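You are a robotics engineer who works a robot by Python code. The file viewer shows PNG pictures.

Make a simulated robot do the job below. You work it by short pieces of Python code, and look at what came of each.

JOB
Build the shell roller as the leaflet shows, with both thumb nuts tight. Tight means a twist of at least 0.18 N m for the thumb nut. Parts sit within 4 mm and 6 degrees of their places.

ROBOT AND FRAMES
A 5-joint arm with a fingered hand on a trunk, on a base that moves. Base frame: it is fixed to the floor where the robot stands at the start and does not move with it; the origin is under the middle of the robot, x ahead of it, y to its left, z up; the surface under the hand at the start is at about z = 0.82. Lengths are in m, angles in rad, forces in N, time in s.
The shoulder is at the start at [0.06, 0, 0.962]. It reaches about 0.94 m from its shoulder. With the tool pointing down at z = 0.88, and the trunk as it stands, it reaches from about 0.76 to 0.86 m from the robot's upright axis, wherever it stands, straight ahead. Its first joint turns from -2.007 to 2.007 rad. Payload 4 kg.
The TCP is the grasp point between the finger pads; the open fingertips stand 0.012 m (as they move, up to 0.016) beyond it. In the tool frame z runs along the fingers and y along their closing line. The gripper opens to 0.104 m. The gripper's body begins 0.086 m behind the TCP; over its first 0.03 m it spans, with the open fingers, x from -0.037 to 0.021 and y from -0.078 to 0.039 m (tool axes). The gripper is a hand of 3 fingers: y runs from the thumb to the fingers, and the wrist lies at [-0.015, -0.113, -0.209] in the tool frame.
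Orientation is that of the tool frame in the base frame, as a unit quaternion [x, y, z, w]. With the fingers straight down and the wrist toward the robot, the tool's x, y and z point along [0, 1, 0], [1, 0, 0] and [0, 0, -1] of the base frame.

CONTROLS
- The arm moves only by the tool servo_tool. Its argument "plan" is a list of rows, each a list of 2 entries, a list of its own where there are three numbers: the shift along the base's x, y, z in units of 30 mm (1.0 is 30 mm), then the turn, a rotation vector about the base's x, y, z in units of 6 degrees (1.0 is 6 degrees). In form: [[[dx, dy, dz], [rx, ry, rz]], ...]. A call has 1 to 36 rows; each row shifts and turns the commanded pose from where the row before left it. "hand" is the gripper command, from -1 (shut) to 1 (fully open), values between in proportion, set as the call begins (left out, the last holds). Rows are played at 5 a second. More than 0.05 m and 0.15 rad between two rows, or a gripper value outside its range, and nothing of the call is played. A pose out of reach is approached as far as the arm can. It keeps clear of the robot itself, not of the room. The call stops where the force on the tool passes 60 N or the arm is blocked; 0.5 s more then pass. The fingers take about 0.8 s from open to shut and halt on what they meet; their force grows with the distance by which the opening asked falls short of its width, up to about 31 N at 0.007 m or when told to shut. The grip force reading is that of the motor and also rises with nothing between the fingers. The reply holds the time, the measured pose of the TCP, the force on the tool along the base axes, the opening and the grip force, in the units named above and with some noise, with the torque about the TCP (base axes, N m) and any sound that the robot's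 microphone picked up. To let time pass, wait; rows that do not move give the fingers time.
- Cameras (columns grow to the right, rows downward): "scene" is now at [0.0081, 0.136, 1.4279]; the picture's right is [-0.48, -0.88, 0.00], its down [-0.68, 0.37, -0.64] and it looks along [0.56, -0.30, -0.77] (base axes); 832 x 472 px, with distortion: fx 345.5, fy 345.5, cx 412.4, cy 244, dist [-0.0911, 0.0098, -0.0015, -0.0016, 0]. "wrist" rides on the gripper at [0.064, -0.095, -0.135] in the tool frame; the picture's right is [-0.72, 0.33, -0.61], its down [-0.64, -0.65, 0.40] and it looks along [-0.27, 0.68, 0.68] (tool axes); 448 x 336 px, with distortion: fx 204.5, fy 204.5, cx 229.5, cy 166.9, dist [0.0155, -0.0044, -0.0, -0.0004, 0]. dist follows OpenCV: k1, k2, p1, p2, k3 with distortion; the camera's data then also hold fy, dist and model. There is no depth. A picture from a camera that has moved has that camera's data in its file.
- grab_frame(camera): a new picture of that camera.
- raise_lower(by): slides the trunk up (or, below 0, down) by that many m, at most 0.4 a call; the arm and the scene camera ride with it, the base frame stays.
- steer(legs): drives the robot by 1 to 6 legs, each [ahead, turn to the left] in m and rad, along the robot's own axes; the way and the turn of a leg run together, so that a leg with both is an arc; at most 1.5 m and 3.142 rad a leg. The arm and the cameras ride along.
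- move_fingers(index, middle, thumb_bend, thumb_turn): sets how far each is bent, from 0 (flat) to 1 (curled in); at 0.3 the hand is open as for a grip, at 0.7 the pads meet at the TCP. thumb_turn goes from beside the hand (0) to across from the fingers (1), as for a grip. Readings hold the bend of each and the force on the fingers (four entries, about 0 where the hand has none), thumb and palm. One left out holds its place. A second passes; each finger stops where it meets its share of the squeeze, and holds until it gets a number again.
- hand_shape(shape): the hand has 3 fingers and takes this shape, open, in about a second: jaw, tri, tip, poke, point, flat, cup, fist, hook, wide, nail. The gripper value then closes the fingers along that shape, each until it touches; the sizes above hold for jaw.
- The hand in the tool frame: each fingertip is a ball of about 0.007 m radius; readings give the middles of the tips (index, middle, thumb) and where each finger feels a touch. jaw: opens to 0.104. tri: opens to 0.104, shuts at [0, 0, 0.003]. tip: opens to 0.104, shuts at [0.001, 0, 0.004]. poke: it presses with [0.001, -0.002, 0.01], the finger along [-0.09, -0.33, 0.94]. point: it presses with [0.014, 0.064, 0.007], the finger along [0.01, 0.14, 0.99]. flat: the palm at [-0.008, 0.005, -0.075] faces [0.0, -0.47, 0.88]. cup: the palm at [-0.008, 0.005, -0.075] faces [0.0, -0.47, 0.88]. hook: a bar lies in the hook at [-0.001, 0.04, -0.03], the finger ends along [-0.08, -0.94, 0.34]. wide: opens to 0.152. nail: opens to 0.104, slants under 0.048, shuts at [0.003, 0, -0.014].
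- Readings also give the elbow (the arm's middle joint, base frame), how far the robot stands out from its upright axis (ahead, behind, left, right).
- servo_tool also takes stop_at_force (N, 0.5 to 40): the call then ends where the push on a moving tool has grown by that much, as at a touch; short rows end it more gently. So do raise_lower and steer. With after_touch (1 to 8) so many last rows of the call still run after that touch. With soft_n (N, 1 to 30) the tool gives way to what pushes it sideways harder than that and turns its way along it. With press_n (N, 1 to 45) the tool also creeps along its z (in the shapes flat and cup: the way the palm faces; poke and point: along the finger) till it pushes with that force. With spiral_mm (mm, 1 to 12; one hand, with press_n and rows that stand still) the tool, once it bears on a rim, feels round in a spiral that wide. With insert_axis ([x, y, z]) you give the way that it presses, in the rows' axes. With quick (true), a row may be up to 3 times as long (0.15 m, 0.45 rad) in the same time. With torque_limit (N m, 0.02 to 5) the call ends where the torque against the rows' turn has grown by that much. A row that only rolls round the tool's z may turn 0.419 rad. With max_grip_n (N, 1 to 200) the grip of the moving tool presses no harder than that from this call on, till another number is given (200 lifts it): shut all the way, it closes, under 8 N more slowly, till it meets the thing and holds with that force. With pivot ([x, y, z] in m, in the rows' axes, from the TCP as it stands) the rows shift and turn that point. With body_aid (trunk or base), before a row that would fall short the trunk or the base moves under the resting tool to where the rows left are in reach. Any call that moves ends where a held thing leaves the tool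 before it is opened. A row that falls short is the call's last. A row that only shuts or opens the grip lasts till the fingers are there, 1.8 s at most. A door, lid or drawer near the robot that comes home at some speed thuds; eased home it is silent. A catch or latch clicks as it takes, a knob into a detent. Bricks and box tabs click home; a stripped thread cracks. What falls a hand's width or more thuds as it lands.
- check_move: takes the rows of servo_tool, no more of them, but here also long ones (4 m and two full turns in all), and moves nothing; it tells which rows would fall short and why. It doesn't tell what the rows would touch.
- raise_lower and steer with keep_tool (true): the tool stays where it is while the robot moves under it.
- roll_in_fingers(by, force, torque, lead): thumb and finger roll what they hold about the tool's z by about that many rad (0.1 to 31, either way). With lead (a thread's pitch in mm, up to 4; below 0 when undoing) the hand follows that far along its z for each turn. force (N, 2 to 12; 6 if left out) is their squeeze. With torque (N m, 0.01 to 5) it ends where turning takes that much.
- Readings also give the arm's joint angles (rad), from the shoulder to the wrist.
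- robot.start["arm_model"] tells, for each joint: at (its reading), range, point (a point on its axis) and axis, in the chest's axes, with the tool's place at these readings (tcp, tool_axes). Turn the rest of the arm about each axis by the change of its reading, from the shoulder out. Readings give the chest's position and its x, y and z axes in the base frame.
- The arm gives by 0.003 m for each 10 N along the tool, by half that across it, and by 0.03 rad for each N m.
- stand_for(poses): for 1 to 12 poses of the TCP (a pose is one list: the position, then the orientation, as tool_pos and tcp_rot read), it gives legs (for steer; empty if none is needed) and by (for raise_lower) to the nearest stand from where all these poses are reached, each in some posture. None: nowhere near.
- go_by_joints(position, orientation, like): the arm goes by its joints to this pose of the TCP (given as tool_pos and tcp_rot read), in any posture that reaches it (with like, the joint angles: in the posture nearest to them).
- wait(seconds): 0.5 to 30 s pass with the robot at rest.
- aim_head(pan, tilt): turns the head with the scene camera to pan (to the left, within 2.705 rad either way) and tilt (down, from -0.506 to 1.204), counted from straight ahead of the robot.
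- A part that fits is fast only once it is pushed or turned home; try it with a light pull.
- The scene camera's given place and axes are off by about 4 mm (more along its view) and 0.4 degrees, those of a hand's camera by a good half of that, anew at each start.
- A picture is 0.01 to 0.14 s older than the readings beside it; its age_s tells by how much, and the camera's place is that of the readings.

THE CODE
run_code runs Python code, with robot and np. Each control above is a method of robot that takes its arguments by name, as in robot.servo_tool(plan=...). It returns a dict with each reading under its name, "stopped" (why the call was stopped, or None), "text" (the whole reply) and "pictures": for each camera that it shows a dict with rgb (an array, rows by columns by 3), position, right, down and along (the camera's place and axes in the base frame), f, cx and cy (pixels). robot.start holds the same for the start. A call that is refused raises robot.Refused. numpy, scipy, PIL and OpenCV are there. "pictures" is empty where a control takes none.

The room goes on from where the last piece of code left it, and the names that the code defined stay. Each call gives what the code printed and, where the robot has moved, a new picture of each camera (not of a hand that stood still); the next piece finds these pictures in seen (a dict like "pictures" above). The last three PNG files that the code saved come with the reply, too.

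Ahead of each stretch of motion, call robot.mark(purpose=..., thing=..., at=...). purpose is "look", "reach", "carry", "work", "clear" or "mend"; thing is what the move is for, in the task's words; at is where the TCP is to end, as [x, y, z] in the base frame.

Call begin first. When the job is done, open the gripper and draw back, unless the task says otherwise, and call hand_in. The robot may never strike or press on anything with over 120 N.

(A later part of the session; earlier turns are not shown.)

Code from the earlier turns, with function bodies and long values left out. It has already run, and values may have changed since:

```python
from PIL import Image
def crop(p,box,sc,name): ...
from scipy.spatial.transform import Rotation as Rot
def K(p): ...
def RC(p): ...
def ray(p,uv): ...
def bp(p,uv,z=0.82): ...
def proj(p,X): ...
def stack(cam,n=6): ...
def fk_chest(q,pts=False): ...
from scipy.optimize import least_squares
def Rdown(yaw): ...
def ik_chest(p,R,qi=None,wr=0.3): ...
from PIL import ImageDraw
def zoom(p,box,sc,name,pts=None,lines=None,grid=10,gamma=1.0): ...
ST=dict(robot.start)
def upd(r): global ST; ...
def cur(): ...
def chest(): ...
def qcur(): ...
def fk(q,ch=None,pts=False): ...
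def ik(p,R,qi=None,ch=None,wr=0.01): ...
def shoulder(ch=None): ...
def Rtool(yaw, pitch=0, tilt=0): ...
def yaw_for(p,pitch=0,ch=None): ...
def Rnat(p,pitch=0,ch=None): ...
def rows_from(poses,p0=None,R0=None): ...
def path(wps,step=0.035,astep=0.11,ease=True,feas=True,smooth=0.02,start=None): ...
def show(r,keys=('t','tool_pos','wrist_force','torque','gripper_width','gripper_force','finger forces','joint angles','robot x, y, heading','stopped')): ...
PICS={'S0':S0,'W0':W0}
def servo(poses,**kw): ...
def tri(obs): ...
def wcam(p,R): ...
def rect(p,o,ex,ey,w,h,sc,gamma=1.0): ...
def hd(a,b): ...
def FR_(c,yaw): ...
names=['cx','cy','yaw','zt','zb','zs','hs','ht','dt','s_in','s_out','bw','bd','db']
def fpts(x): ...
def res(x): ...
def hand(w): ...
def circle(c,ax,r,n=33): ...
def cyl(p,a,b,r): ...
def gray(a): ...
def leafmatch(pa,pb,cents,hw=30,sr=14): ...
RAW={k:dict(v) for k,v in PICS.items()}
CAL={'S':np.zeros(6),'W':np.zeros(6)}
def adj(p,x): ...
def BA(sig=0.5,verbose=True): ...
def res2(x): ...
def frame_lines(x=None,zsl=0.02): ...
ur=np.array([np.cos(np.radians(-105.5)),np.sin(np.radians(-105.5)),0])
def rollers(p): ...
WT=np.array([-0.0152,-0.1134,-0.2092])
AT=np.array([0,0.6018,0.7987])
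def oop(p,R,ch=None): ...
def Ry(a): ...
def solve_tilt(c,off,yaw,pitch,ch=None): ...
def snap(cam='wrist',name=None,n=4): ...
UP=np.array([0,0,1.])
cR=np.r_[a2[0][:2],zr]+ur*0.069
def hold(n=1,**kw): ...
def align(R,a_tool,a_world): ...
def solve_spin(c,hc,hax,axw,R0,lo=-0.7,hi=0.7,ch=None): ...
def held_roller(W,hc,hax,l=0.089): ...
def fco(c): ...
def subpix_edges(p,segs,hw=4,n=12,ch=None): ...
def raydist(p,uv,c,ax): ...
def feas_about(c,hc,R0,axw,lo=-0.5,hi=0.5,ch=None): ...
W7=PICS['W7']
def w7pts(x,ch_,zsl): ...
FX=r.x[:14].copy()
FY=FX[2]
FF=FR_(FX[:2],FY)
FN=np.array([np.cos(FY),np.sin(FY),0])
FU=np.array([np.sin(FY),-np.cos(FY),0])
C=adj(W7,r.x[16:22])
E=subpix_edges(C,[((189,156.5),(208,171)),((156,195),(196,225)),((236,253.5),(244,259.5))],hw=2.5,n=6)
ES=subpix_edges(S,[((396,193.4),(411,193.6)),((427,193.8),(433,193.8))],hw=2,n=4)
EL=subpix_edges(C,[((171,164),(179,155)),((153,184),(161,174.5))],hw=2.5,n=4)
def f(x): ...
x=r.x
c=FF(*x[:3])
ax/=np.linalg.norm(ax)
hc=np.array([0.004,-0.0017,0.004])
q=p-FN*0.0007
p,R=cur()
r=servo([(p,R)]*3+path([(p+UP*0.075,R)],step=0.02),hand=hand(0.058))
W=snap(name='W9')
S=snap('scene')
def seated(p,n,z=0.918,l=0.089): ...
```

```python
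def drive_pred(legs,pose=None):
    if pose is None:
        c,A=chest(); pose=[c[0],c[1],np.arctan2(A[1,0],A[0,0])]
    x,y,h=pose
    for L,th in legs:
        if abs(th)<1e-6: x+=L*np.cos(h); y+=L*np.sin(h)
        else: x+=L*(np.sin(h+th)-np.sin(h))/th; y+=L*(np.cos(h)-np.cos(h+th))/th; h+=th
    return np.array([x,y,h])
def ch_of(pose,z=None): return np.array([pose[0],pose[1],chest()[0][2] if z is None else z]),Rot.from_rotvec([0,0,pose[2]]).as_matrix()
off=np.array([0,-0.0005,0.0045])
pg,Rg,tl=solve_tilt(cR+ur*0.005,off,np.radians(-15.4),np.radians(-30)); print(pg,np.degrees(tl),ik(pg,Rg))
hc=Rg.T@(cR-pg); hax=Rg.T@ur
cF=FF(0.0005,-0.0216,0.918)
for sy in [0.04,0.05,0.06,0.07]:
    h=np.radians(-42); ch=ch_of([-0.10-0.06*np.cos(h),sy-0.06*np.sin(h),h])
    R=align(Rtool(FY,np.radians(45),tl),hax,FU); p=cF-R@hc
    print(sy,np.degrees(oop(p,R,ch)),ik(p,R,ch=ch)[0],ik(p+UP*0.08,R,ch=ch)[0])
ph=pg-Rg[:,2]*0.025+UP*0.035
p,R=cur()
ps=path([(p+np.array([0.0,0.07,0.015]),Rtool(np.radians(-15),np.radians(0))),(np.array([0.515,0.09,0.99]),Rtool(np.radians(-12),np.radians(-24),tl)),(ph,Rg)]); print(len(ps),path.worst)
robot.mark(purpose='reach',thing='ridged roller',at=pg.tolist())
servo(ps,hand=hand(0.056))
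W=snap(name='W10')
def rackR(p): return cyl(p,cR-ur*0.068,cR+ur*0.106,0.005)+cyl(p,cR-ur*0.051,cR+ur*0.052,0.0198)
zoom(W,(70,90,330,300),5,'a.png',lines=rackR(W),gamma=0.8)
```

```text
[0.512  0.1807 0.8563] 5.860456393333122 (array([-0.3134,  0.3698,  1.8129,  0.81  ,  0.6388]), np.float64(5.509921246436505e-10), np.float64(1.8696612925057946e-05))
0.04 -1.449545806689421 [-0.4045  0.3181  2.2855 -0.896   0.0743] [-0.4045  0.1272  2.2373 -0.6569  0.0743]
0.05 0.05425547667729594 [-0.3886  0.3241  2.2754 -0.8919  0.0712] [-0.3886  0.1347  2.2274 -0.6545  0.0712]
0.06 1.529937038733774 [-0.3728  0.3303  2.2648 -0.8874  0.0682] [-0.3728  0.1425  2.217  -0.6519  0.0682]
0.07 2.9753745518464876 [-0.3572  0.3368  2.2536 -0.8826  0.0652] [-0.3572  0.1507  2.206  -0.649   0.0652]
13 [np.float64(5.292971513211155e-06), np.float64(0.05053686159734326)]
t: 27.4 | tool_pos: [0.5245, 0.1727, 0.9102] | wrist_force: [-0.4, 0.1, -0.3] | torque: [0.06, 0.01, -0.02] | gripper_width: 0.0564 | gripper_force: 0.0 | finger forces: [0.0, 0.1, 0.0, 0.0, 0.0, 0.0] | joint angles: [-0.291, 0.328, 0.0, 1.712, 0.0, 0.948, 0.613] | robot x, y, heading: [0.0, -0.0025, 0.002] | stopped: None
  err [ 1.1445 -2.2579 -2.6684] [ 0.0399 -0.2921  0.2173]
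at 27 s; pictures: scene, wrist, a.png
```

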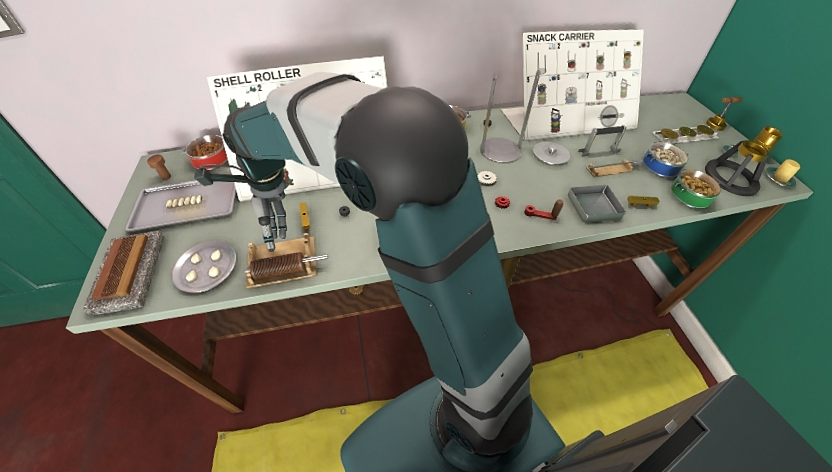

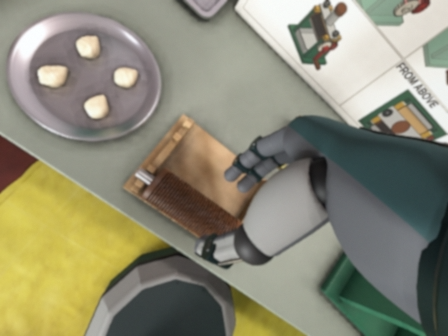

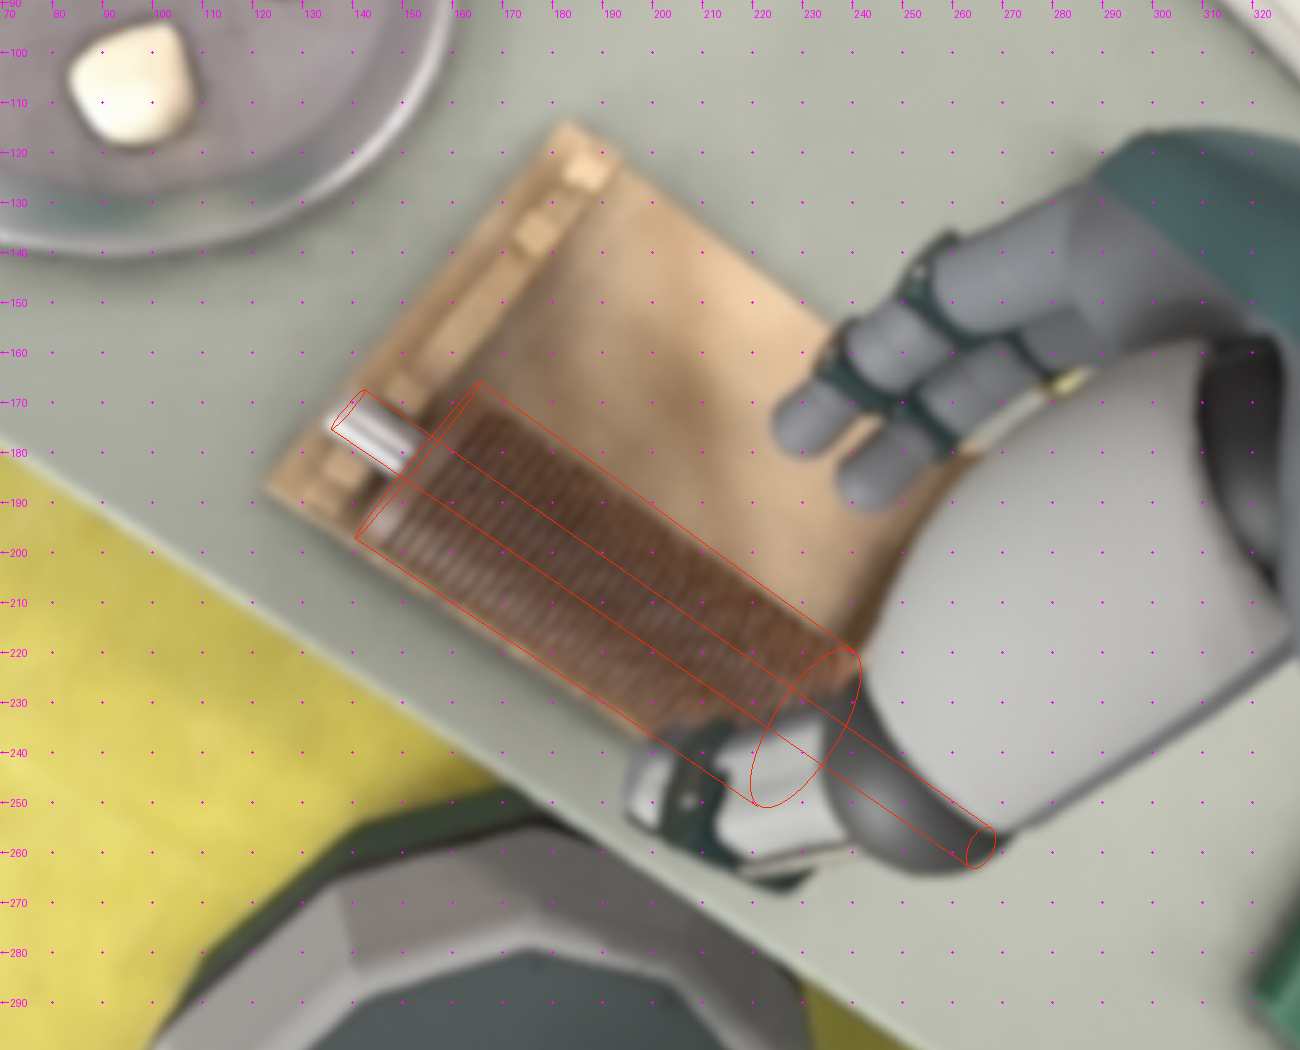

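```python
servo(path([(pg-Rg[:,2]*0.025,Rg),(pg,Rg)],step=0.014,smooth=0.008))
p,R=cur(); hc=R.T@(cR-p); hax=R.T@ur; print(hc,hax)
if abs(hc[1])<0.003 and 0<hc[2]<0.007:
    hold(1,hand=-1); print(ST['fingertips'])
    W=snap(name='W11'); p,R=cur(); print(R.T@(cR-p))
    zoom(W,(90,110,330,310),5.5,'a.png',lines=rackR(W),gamma=0.8)
```

```text
t: 28.9 | tool_pos: [0.5104, 0.1808, 0.8569] | wrist_force: [-0.1, 0.3, -0.4] | torque: [0.0, -0.01, 0.01] | gripper_width: 0.0564 | gripper_force: 0.1 | finger forces: [0.0, 0.1, 0.0, 0.0, 0.1, 0.1] | joint angles: [-0.312, 0.372, 0.0, 1.812, 0.0, 0.815, 0.642] | robot x, y, heading: [0.0, -0.0025, 0.002] | stopped: None
  err [-1.6452  0.079   0.5691] [-0.0372  0.458  -0.3387]
[0.0054 0.0012 0.0047] [-0.9948  0.005  -0.1018]
t: 30.6 | tool_pos: [0.5105, 0.1809, 0.8574] | wrist_force: [-0.2, 0.2, 1.5] | torque: [-0.01, 0.0, 0.02] | gripper_width: 0.0294 | gripper_force: 31.4 | finger forces: [18.2, 9.7, 0.0, 0.1, 28.3, 0.2] | joint angles: [-0.314, 0.372, 0.0, 1.812, 0.0, 0.817, 0.644] | robot x, y, heading: [0.0, -0.0025, 0.002] | stopped: None
[[0.0047, 0.0214, 0.0041], [-0.0109, 0.0234, 0.0043], [0.0, -0.0232, 0.0031]]
[0.0052 0.0014 0.0052]
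at 31 s; pictures: scene, wrist, a.png
```

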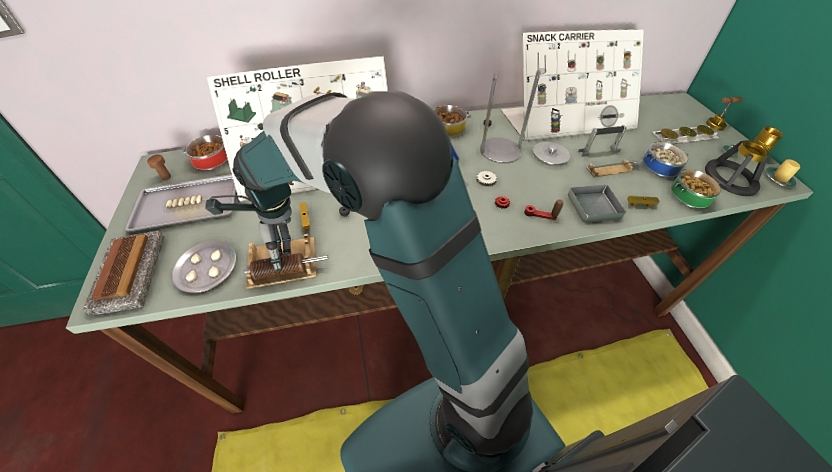

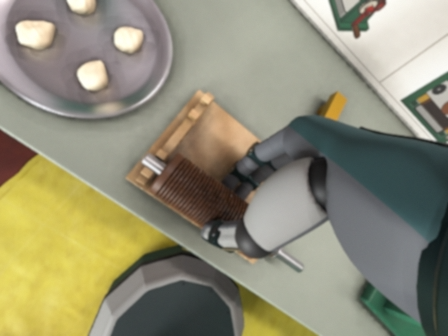

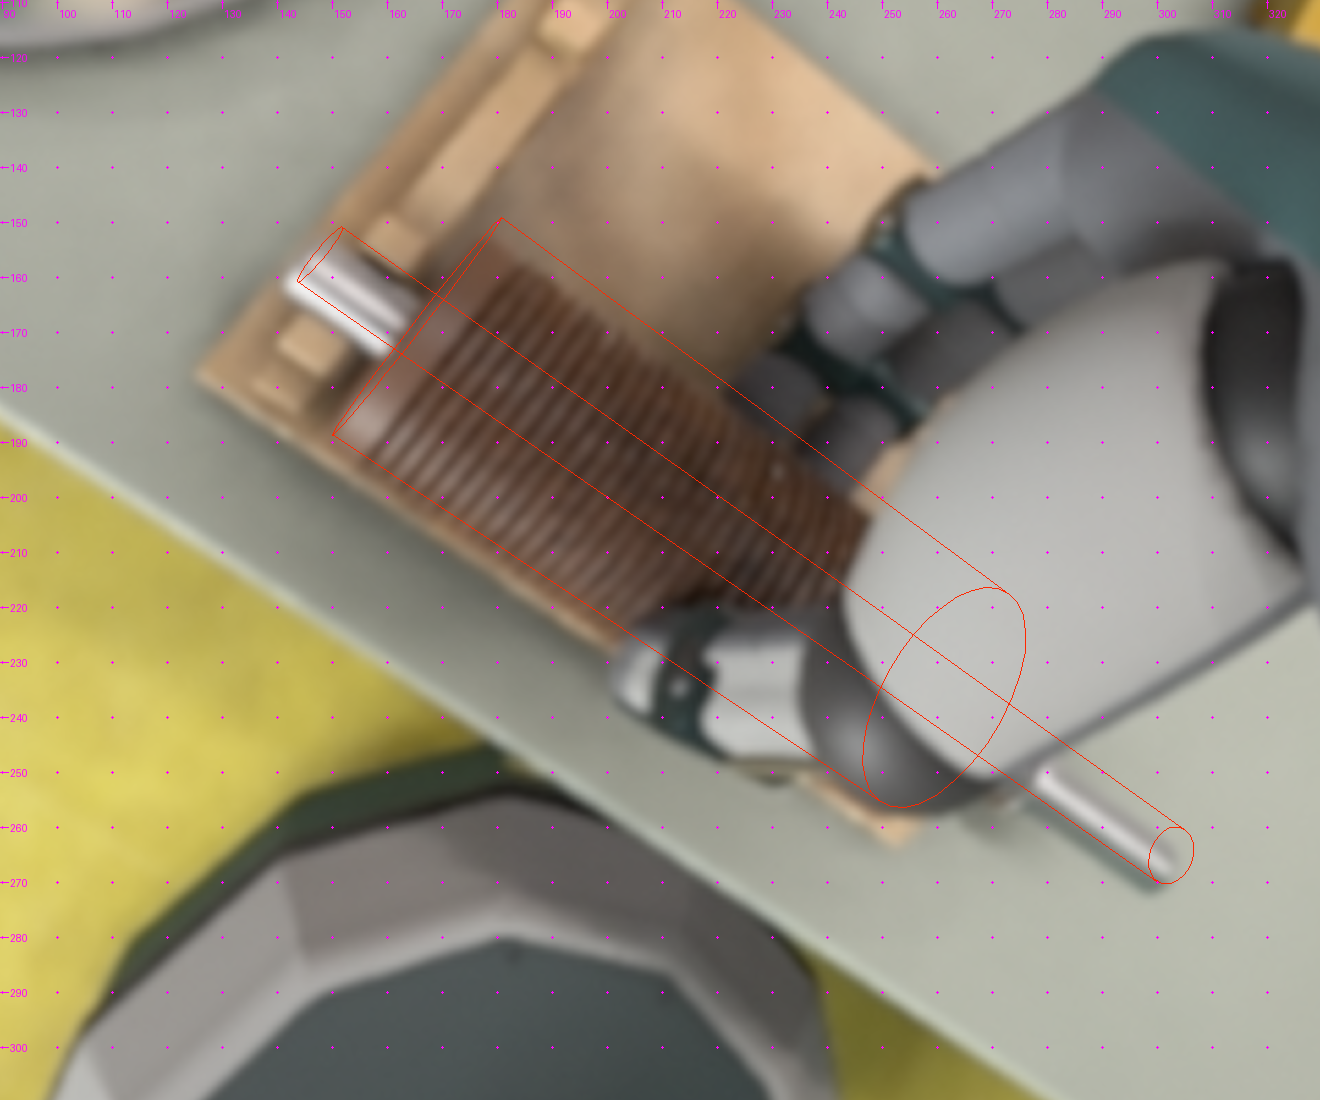

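```python
p,R=cur()
pl=np.array([0.585,0.185,1.01]); Rl=Rnat(pl,np.radians(5))@Ry(tl)
ps=path([(p+UP*0.05,R),(pl,Rl)],step=0.028); print(len(ps),path.worst)
print(robot.check_move(plan=rows_from(ps))['text'])
robot.mark(purpose='carry',thing='ridged roller',at=pl.tolist())
servo(ps)
robot.mark(purpose='look',thing='floor behind the robot',at=pl.tolist())
r=upd(robot.aim_head(pan=2.3,tilt=1.15)); show(r)
S=snap('scene',n=2); print(S['position'])
W=snap(name='W12')
```

```text
11 [np.float64(9.695493366654818e-06), np.float64(0.08409340049141446)]
every row is in reach
fingertips at the last pose, as now bent (base frame): [[0.606, 0.196, 1.009], [0.611, 0.181, 1.008], [0.563, 0.179, 1.005]]
t: 33.2 | tool_pos: [0.5865, 0.1841, 1.0124] | wrist_force: [-0.1, 0.2, -2.3] | torque: [0.01, 0.0, -0.01] | gripper_width: 0.0279 | gripper_force: 30.8 | finger forces: [17.9, 9.2, 0.1, 0.1, 27.2, 0.0] | joint angles: [-0.307, 0.126, 0.0, 1.796, 0.0, 0.485, 0.051] | robot x, y, heading: [0.0, -0.0025, 0.002] | stopped: None
  err [ 1.5 -0.9  2.4] [-0.1943 -0.1467  0.2007]
t: 36.1 | tool_pos: [0.5868, 0.1842, 1.0124] | wrist_force: [-0.4, 1.0, -2.0] | torque: [-0.03, 0.01, 0.0] | gripper_width: 0.0279 | gripper_force: 30.9 | finger forces: [17.9, 9.2, 0.0, 0.0, 27.2, 0.1] | joint angles: [-0.307, 0.126, 0.0, 1.794, 0.0, 0.485, 0.052] | robot x, y, heading: [0.0, -0.0025, 0.002] | stopped: None
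[-0.0972  0.2153  1.4155]
at 36 s; pictures: scene, wrist
```

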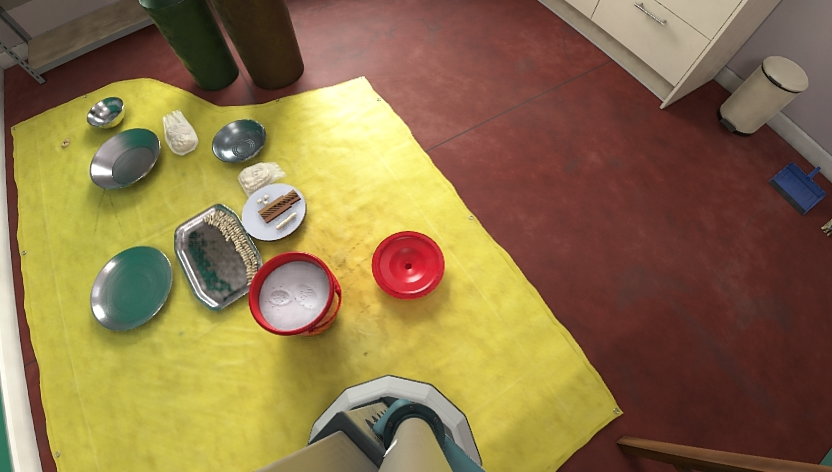

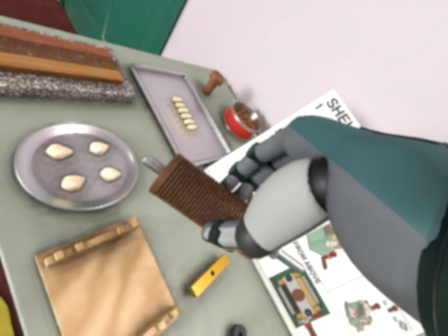

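```python
SB=S
def topdown(p,x0,x1,y0,y1,z,sc,name,grid=0.1,extra=None,gamma=1.0):
    a=rect(p,np.array([x1,y1,z]),np.array([0,-1.,0]),np.array([-1.,0,0]),y1-y0,x1-x0,sc,gamma); im=Image.fromarray(a); d=ImageDraw.Draw(im)
    T=lambda x,y:((y1-y)*sc,(x1-x)*sc)
    for x in np.arange(np.ceil(x0/grid),x1/grid)*grid:
        d.text((2,T(x,0)[1]-5),'%.2f'%x,fill=(255,0,255))
        for y in np.arange(np.ceil(y0/grid),y1/grid)*grid:
            X,Y=T(x,y); d.ellipse([X-1.5,Y-1.5,X+1.5,Y+1.5],fill=(255,0,255))
    for y in np.arange(np.ceil(y0/grid),y1/grid)*grid: d.text((T(0,y)[0]-10,2),'%.2f'%y,fill=(255,0,255))
    for L in extra or []: d.line([T(q[0],q[1]) for q in L],fill=(0,0,255),width=2)
    im.save(name)
topdown(SB,-1.3,0.6,-1.4,1.1,0.0,520,'a.png',extra=[circle([0,0,0],UP,0.326),circle([0,0,0],UP,0.286)])
for z in (0.15,0.2,0.25): print(z,bp(SB,[(293,293),(293,334),(335,300),(250,293)],z))
print(bp(SB,[(320,333),(338,320),(408,299),(408,265),(220,310),(135,330),(165,305)],0.0))
```

```text
0.15 [[-0.6756  0.1785  0.15  ]
 [-0.5573  0.0766  0.15  ]
 [-0.5362  0.2687  0.15  ]
 [-0.8002  0.064   0.15  ]]
0.2 [[-0.6528  0.1799  0.2   ]
 [-0.5391  0.0821  0.2   ]
 [-0.5189  0.2666  0.2   ]
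 [-0.7724  0.07    0.2   ]]
0.25 [[-0.6299  0.1814  0.25  ]
 [-0.5209  0.0875  0.25  ]
 [-0.5016  0.2645  0.25  ]
 [-0.7446  0.0759  0.25  ]]
[[-0.533   0.1386  0.    ]
 [-0.5173  0.2252  0.    ]
 [-0.3633  0.4843  0.    ]
 [-0.4657  0.5972  0.    ]
 [-0.9209 -0.0908  0.    ]
 [-1.131  -0.4101  0.    ]
 [-1.1239 -0.2516  0.    ]]
at 36 s; pictures: a.png
```

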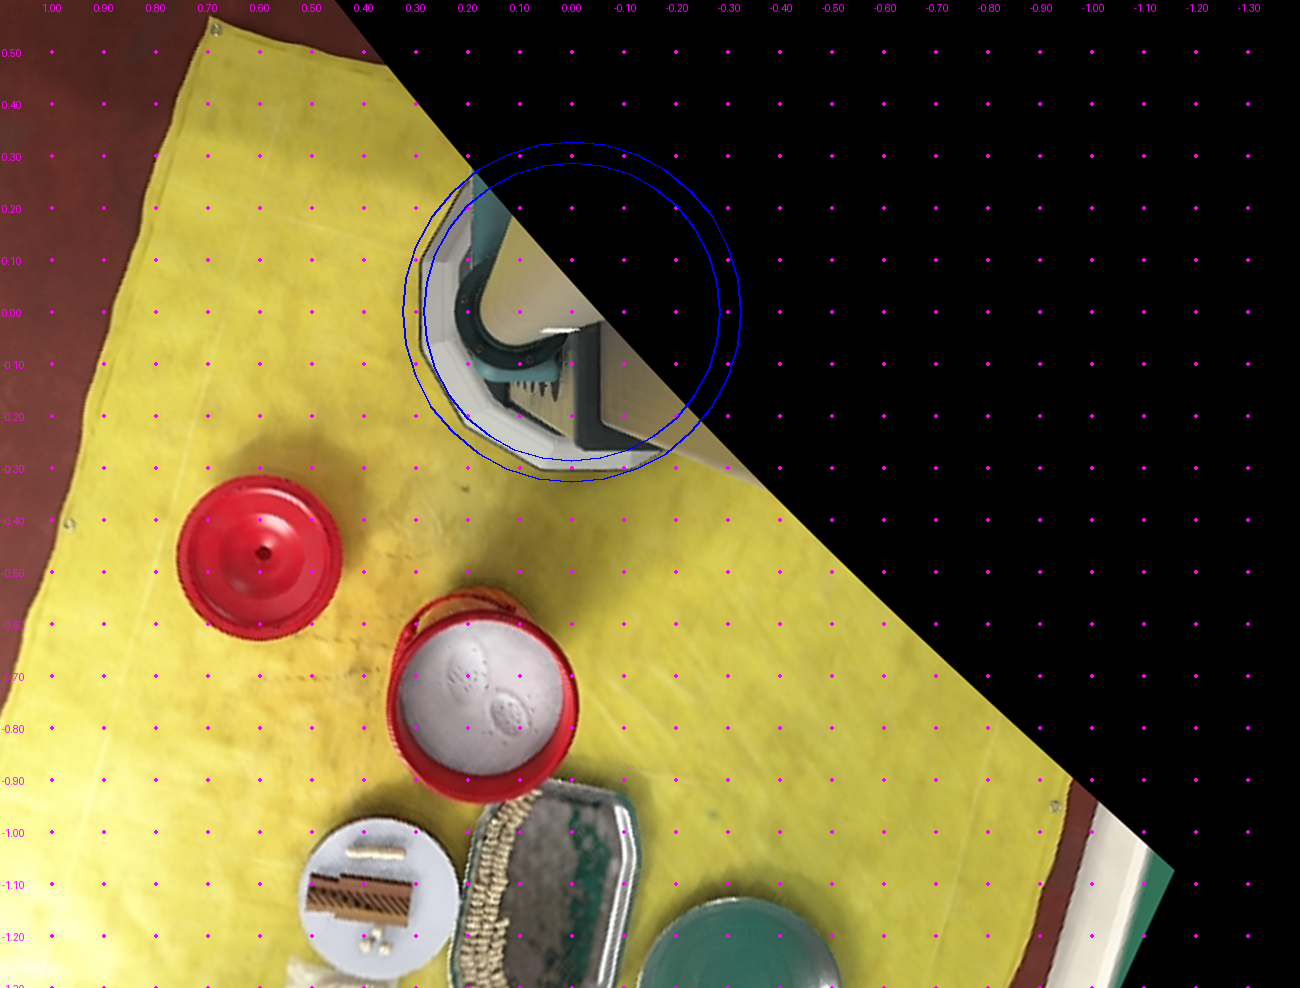

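```python
W=PICS['W12']
hc=np.array([0.0052,-0.001,0.005]); hax=np.array([-0.9948,0.005,-0.1018])
zoom(W,(120,135,320,290),7,'a.png',lines=held_roller(W,hc,hax,0.106),gamma=0.8)
def fit_legs(sh,h):
    # arc then straight
    f=lambda x:(lambda P:P[:2]+0.06*np.array([np.cos(P[2]),np.sin(P[2])])-sh)(drive_pred([[x[0],h-drive_pred([])[2]],[x[1],0]]))
    r=least_squares(f,[-0.05,-0.05]); return [[float(r.x[0]),float(h-drive_pred([])[2])],[float(r.x[1]),0.0]]
R=align(Rtool(FY,np.radians(45),tl),hax,FU); p=cF-R@hc
a=R@AT; azw=np.arctan2(a[1],a[0]); w=p+R@WT
sh=w[:2]-0.315*np.array([np.cos(azw),np.sin(azw)]); print(np.degrees(azw),sh)
for h in (-30,-35,-42,-50):
    legs=fit_legs(sh,np.radians(h)); P=drive_pred(legs); ch=ch_of(P); print(h,np.round(legs,3).tolist(),P,np.degrees(oop(p,R,ch)),ik(p,R,ch=ch)[0],ik(p+UP*0.08,R,ch=ch)[0])
```

```text
-19.909149451146785 [-0.0585  0.0363]
-30 [[0.008, -0.524], [-0.137, 0.0]] [-0.1104  0.0663 -0.5236] 1.3724316471397192e-10 [-0.1762  0.2363  2.4175 -0.9466  0.0763] [-0.1762  0.0226  2.3653 -0.6807  0.0763]
-35 [[-0.014, -0.611], [-0.116, 0.0]] [-0.1076  0.0707 -0.6109] 3.135426932953277e-10 [-0.2635  0.2363  2.4175 -0.9466  0.0763] [-0.2635  0.0226  2.3653 -0.6807  0.0763]
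-42 [[-0.036, -0.733], [-0.096, 0.0]] [-0.103   0.0765 -0.733 ] -2.2490946600043404e-09 [-0.3856  0.2363  2.4175 -0.9466  0.0763] [-0.3856  0.0226  2.3653 -0.6807  0.0763]
-50 [[-0.054, -0.873], [-0.079, 0.0]] [-0.097   0.0823 -0.8727] -2.280787801258849e-10 [-0.5253  0.2363  2.4175 -0.9466  0.0763] [-0.5253  0.0226  2.3653 -0.6807  0.0763]
at 36 s; pictures: a.png
```

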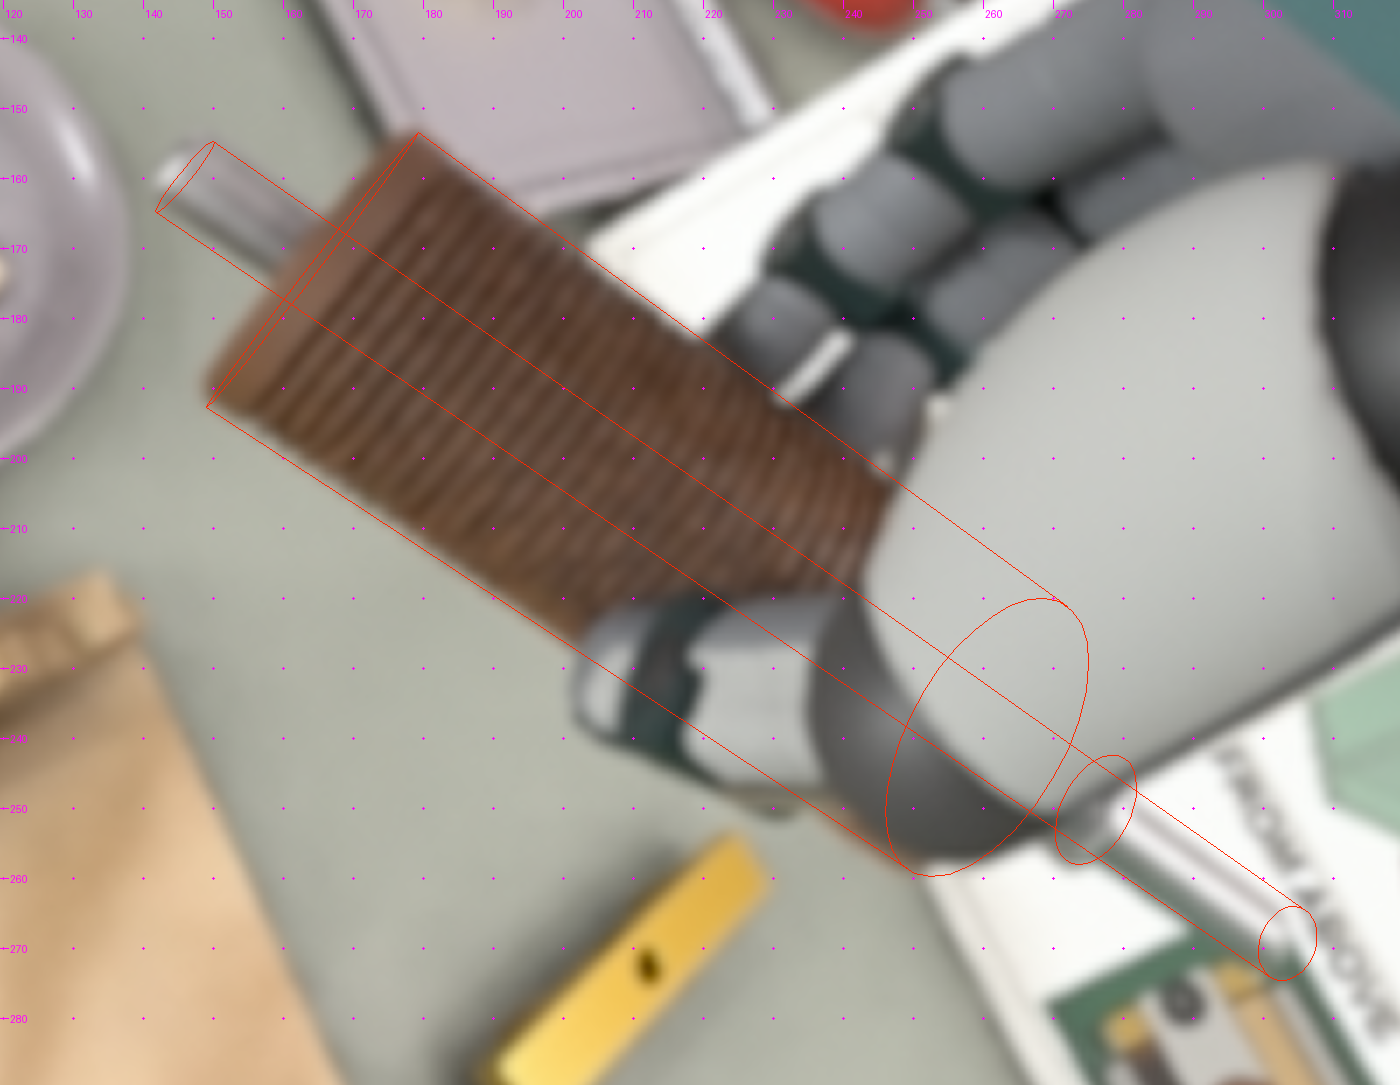

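```python
legs=fit_legs(sh,np.radians(-42)); PRED=drive_pred(legs)
robot.mark(purpose='carry',thing='ridged roller',at=[0.45,-0.19,1.01])
upd(robot.aim_head(pan=0.15,tilt=0.85))
r=upd(robot.steer(legs=legs)); show(r); print(PRED,ST['chest position'],ST['chest axes'],shoulder(),fk(qcur())[0])
S=snap('scene',name='SB1'); W=snap(name='W13')
zoom(W,(0,0,448,336),3,'a.png',lines=frame_lines(),grid=20,gamma=0.8)
u=proj(S,FF(0,0,0.9)); zoom(S,(int(u[0])-70,int(u[1])-55,int(u[0])+70,int(u[1])+55),9,'b.png',lines=frame_lines(),gamma=0.8)
```

```text
t: 42.0 | tool_pos: [0.4542, -0.1876, 1.0109] | wrist_force: [-0.3, -0.3, -1.7] | torque: [0.01, 0.01, 0.02] | gripper_width: 0.0268 | gripper_force: 30.9 | finger forces: [18.4, 10.9, 0.1, 0.0, 29.3, 0.0] | joint angles: [-0.307, 0.127, 0.0, 1.794, 0.0, 0.485, 0.052] | robot x, y, heading: [-0.1024, 0.0775, -0.752] | stopped: None
[-0.103   0.0765 -0.733 ] [-0.1019, 0.0773, 0.9638] [[0.7313, -0.6821, -0.0004], [0.6821, 0.7313, -0.0002], [0.0004, -0.0001, 1.0]] [-0.058   0.0364  0.9619] [ 0.4536 -0.1879  1.0096]
at 42 s; pictures: scene, wrist, a.png, b.png
```

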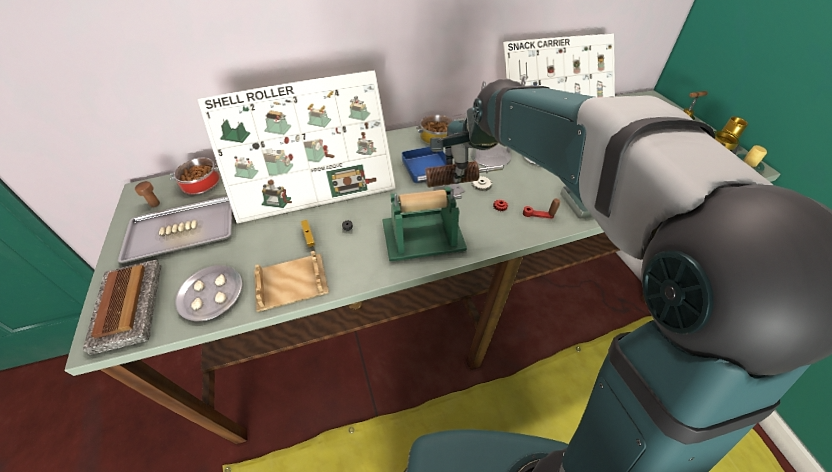

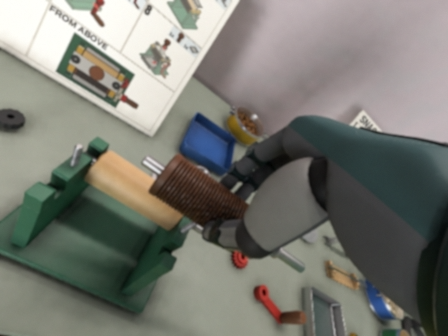

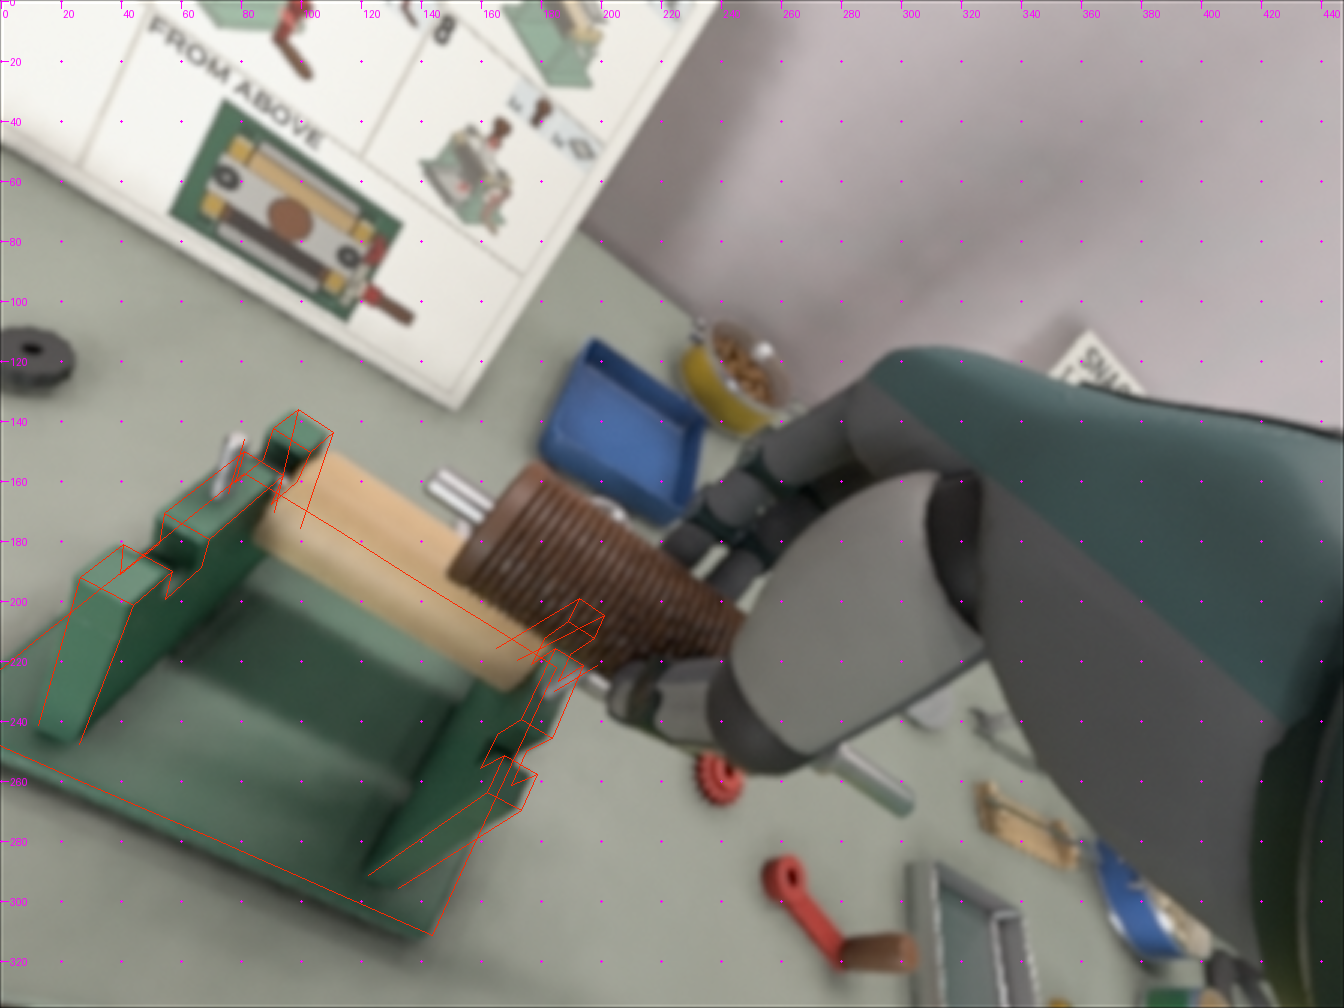

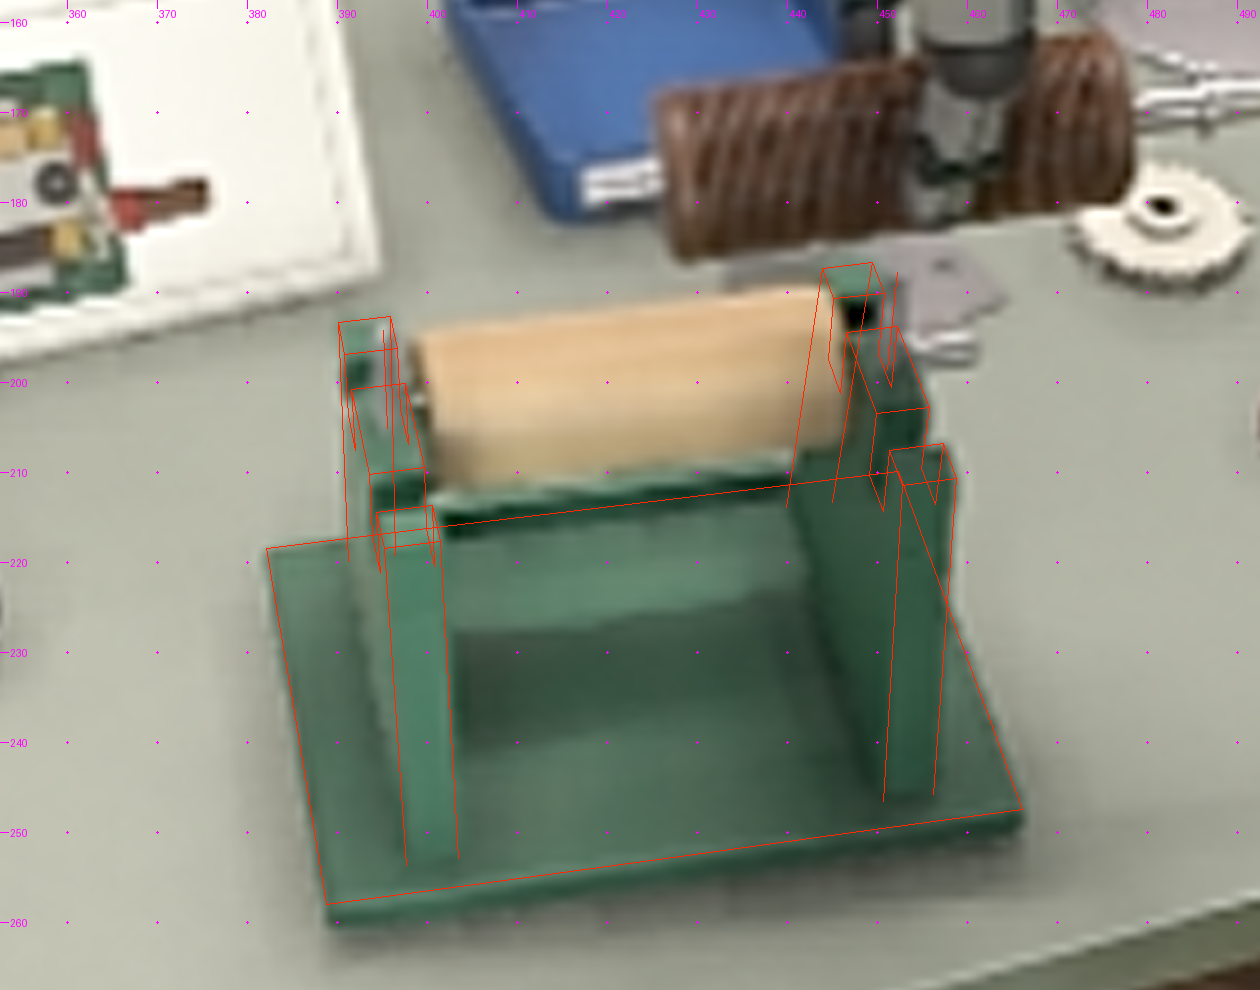

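```python
hc=np.array([0.0056,-0.001,0.005])
pF,RF,t=feas_about(cF,hc,align(Rtool(FY,np.radians(45),tl),hax,FU),FN); print(np.degrees(t))
ps=path([(pF+UP*0.085,RF),(pF+UP*0.043,RF)],step=0.02); print(len(ps),path.worst)
print(robot.check_move(plan=rows_from(ps))['text'])
robot.mark(purpose='carry',thing='ridged roller',at=pF.tolist())
servo(ps)
p,R=cur(); print(fco(p+R@hc))
S=snap('scene',name='SB2'); W=snap(name='W14')
zoom(W,(70,120,330,336),5,'a.png',lines=frame_lines()+held_roller(W,hc,hax,0.106),gamma=0.8)
S['tool']=W['tool']; zoom(S,(375,170,485,250),11,'b.png',lines=held_roller(S,hc,hax,0.106),gamma=0.8)
```

```text
-0.3009891916559849
10 [np.float64(1.0561391925515453e-06), np.float64(0.00675148505223959)]
every row is in reach
fingertips at the last pose, as now bent (base frame): [[0.476, -0.134, 0.979], [0.471, -0.151, 0.978], [0.445, -0.126, 0.947]]
t: 44.4 | tool_pos: [0.4594, -0.133, 0.9683] | wrist_force: [-0.9, -0.1, -1.5] | torque: [-0.01, 0.04, 0.0] | gripper_width: 0.0268 | gripper_force: 31.0 | finger forces: [17.2, 10.5, 0.1, 0.0, 29.2, 0.0] | joint angles: [-0.401, 0.108, 0.0, 2.396, 0.0, -0.796, 0.075] | robot x, y, heading: [-0.1023, 0.0775, -0.752] | stopped: None
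  err [ 0.8842 -0.6719  3.4684] [ 0.2764  0.0047 -0.1611]
[ 0.0007 -0.0205  0.9645]
at 44 s; pictures: scene, wrist, a.png, b.png
```

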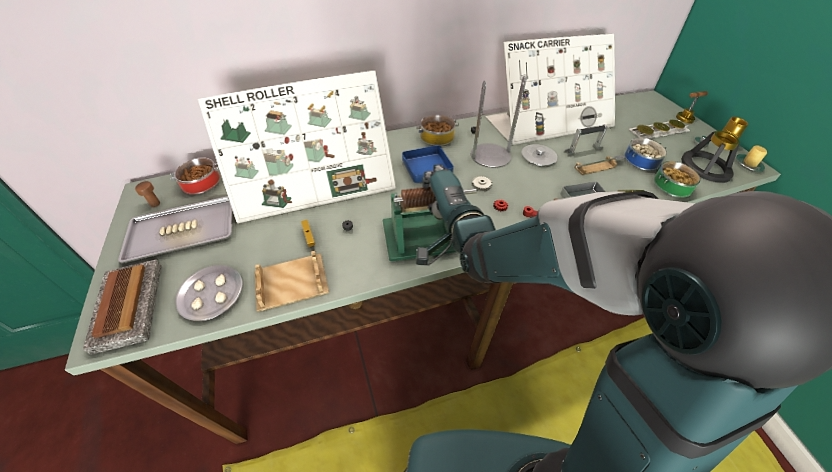

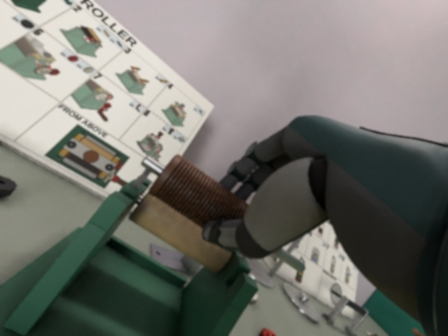

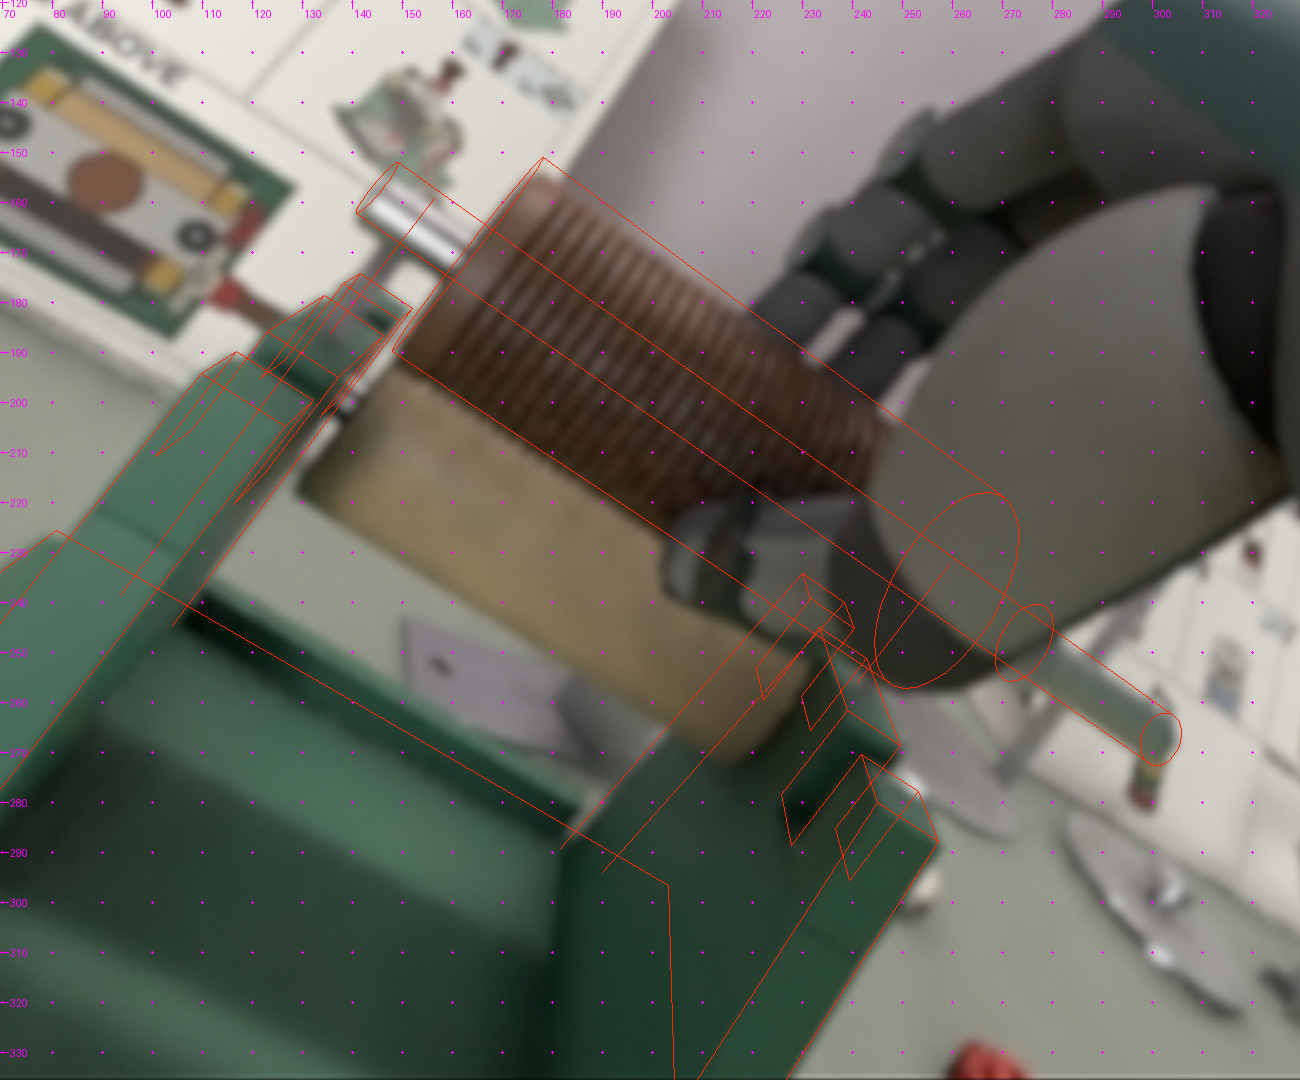

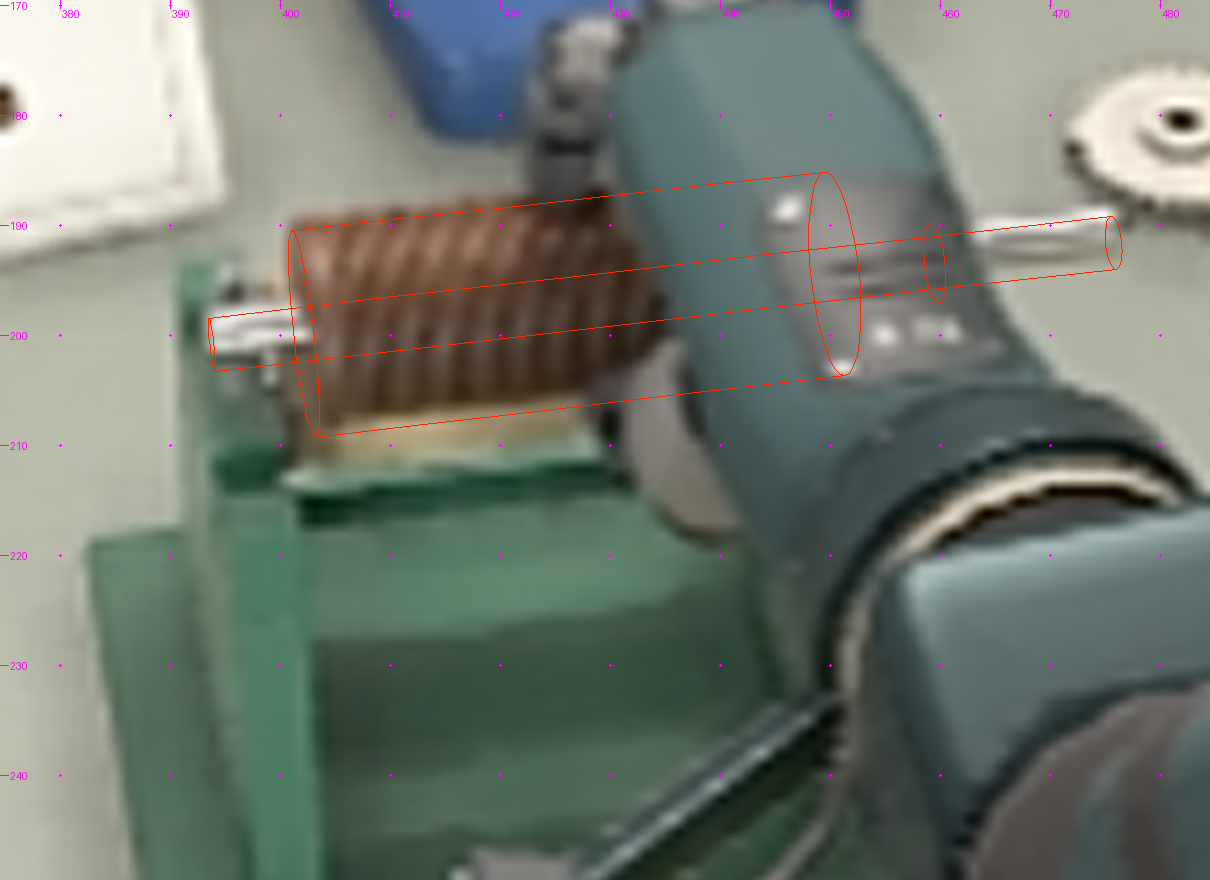

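```python
ms=[(R_.T@(RAW[k]['position']-p_),RC(RAW[k])@R_) for k in PICS if k[0]=='W' and 'tool' in PICS[k] for p_,R_ in [PICS[k]['tool']]]
CAMp=np.mean([m[0] for m in ms],0); CAMR=Rot.from_matrix([m[1] for m in ms]).mean().as_matrix(); print(CAMp,np.std([m[0] for m in ms],0),np.degrees(np.std([Rot.from_matrix(m[1]@CAMR.T).as_rotvec() for m in ms],0)))
def toolcam(W):
    c=adj(wcam(np.zeros(3),np.eye(3)),CAL['W']); c['rgb']=W['rgb']; c['tool']=(np.zeros(3),np.eye(3)); return c
def cam_tool(W):
    Rc=RC(adj(W,-CAL['W'])); R=Rc.T@CAMR; return adj(W,-CAL['W'])['position']-R@CAMp,R
p2,R2=cam_tool(W); print('second reading',fco(p2+R2@hc))
r=servo([(pF+UP*h,RF) for h in np.r_[0.042,0.038,np.arange(0.034,-0.006,-0.004)]],stop_at_force=6)
p,R=cur(); print(fco(p+R@hc))
S=snap('scene'); W=snap(name='W15')
zoom(W,(70,120,330,336),5,'a.png',lines=frame_lines()+seated(W,-0.0216,l=0.106),gamma=0.8)
zoom(S,(375,170,485,250),11,'b.png',lines=seated(S,-0.0216,l=0.106),gamma=0.8)
```

```text
[ 0.0648 -0.0941 -0.1351] [0.0007 0.0007 0.0009] [0.0806 0.118  0.0781]
second reading [ 0.0014 -0.0212  0.964 ]
t: 46.1 | tool_pos: [0.4592, -0.1303, 0.9558] | wrist_force: [0.9, 2.2, 0.6] | torque: [0.01, 0.0, 0.02] | gripper_width: 0.0272 | gripper_force: 31.1 | finger forces: [18.6, 10.5, 0.0, 0.0, 29.2, 0.1] | joint angles: [-0.405, 0.143, 0.0, 2.412, 0.0, -0.855, 0.061] | robot x, y, heading: [-0.1023, 0.0775, -0.752] | stopped: stopped in row 6: the force on the tool changed by as much as was asked; the commanded pose now lies on the row's line, as far along as the tool got
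  err [ 0.6842  2.0281 35.9684] [-0.6443 -0.2973  0.2009]
[-0.0016 -0.0218  0.9519]
at 46 s; pictures: scene, wrist, a.png, b.png
```

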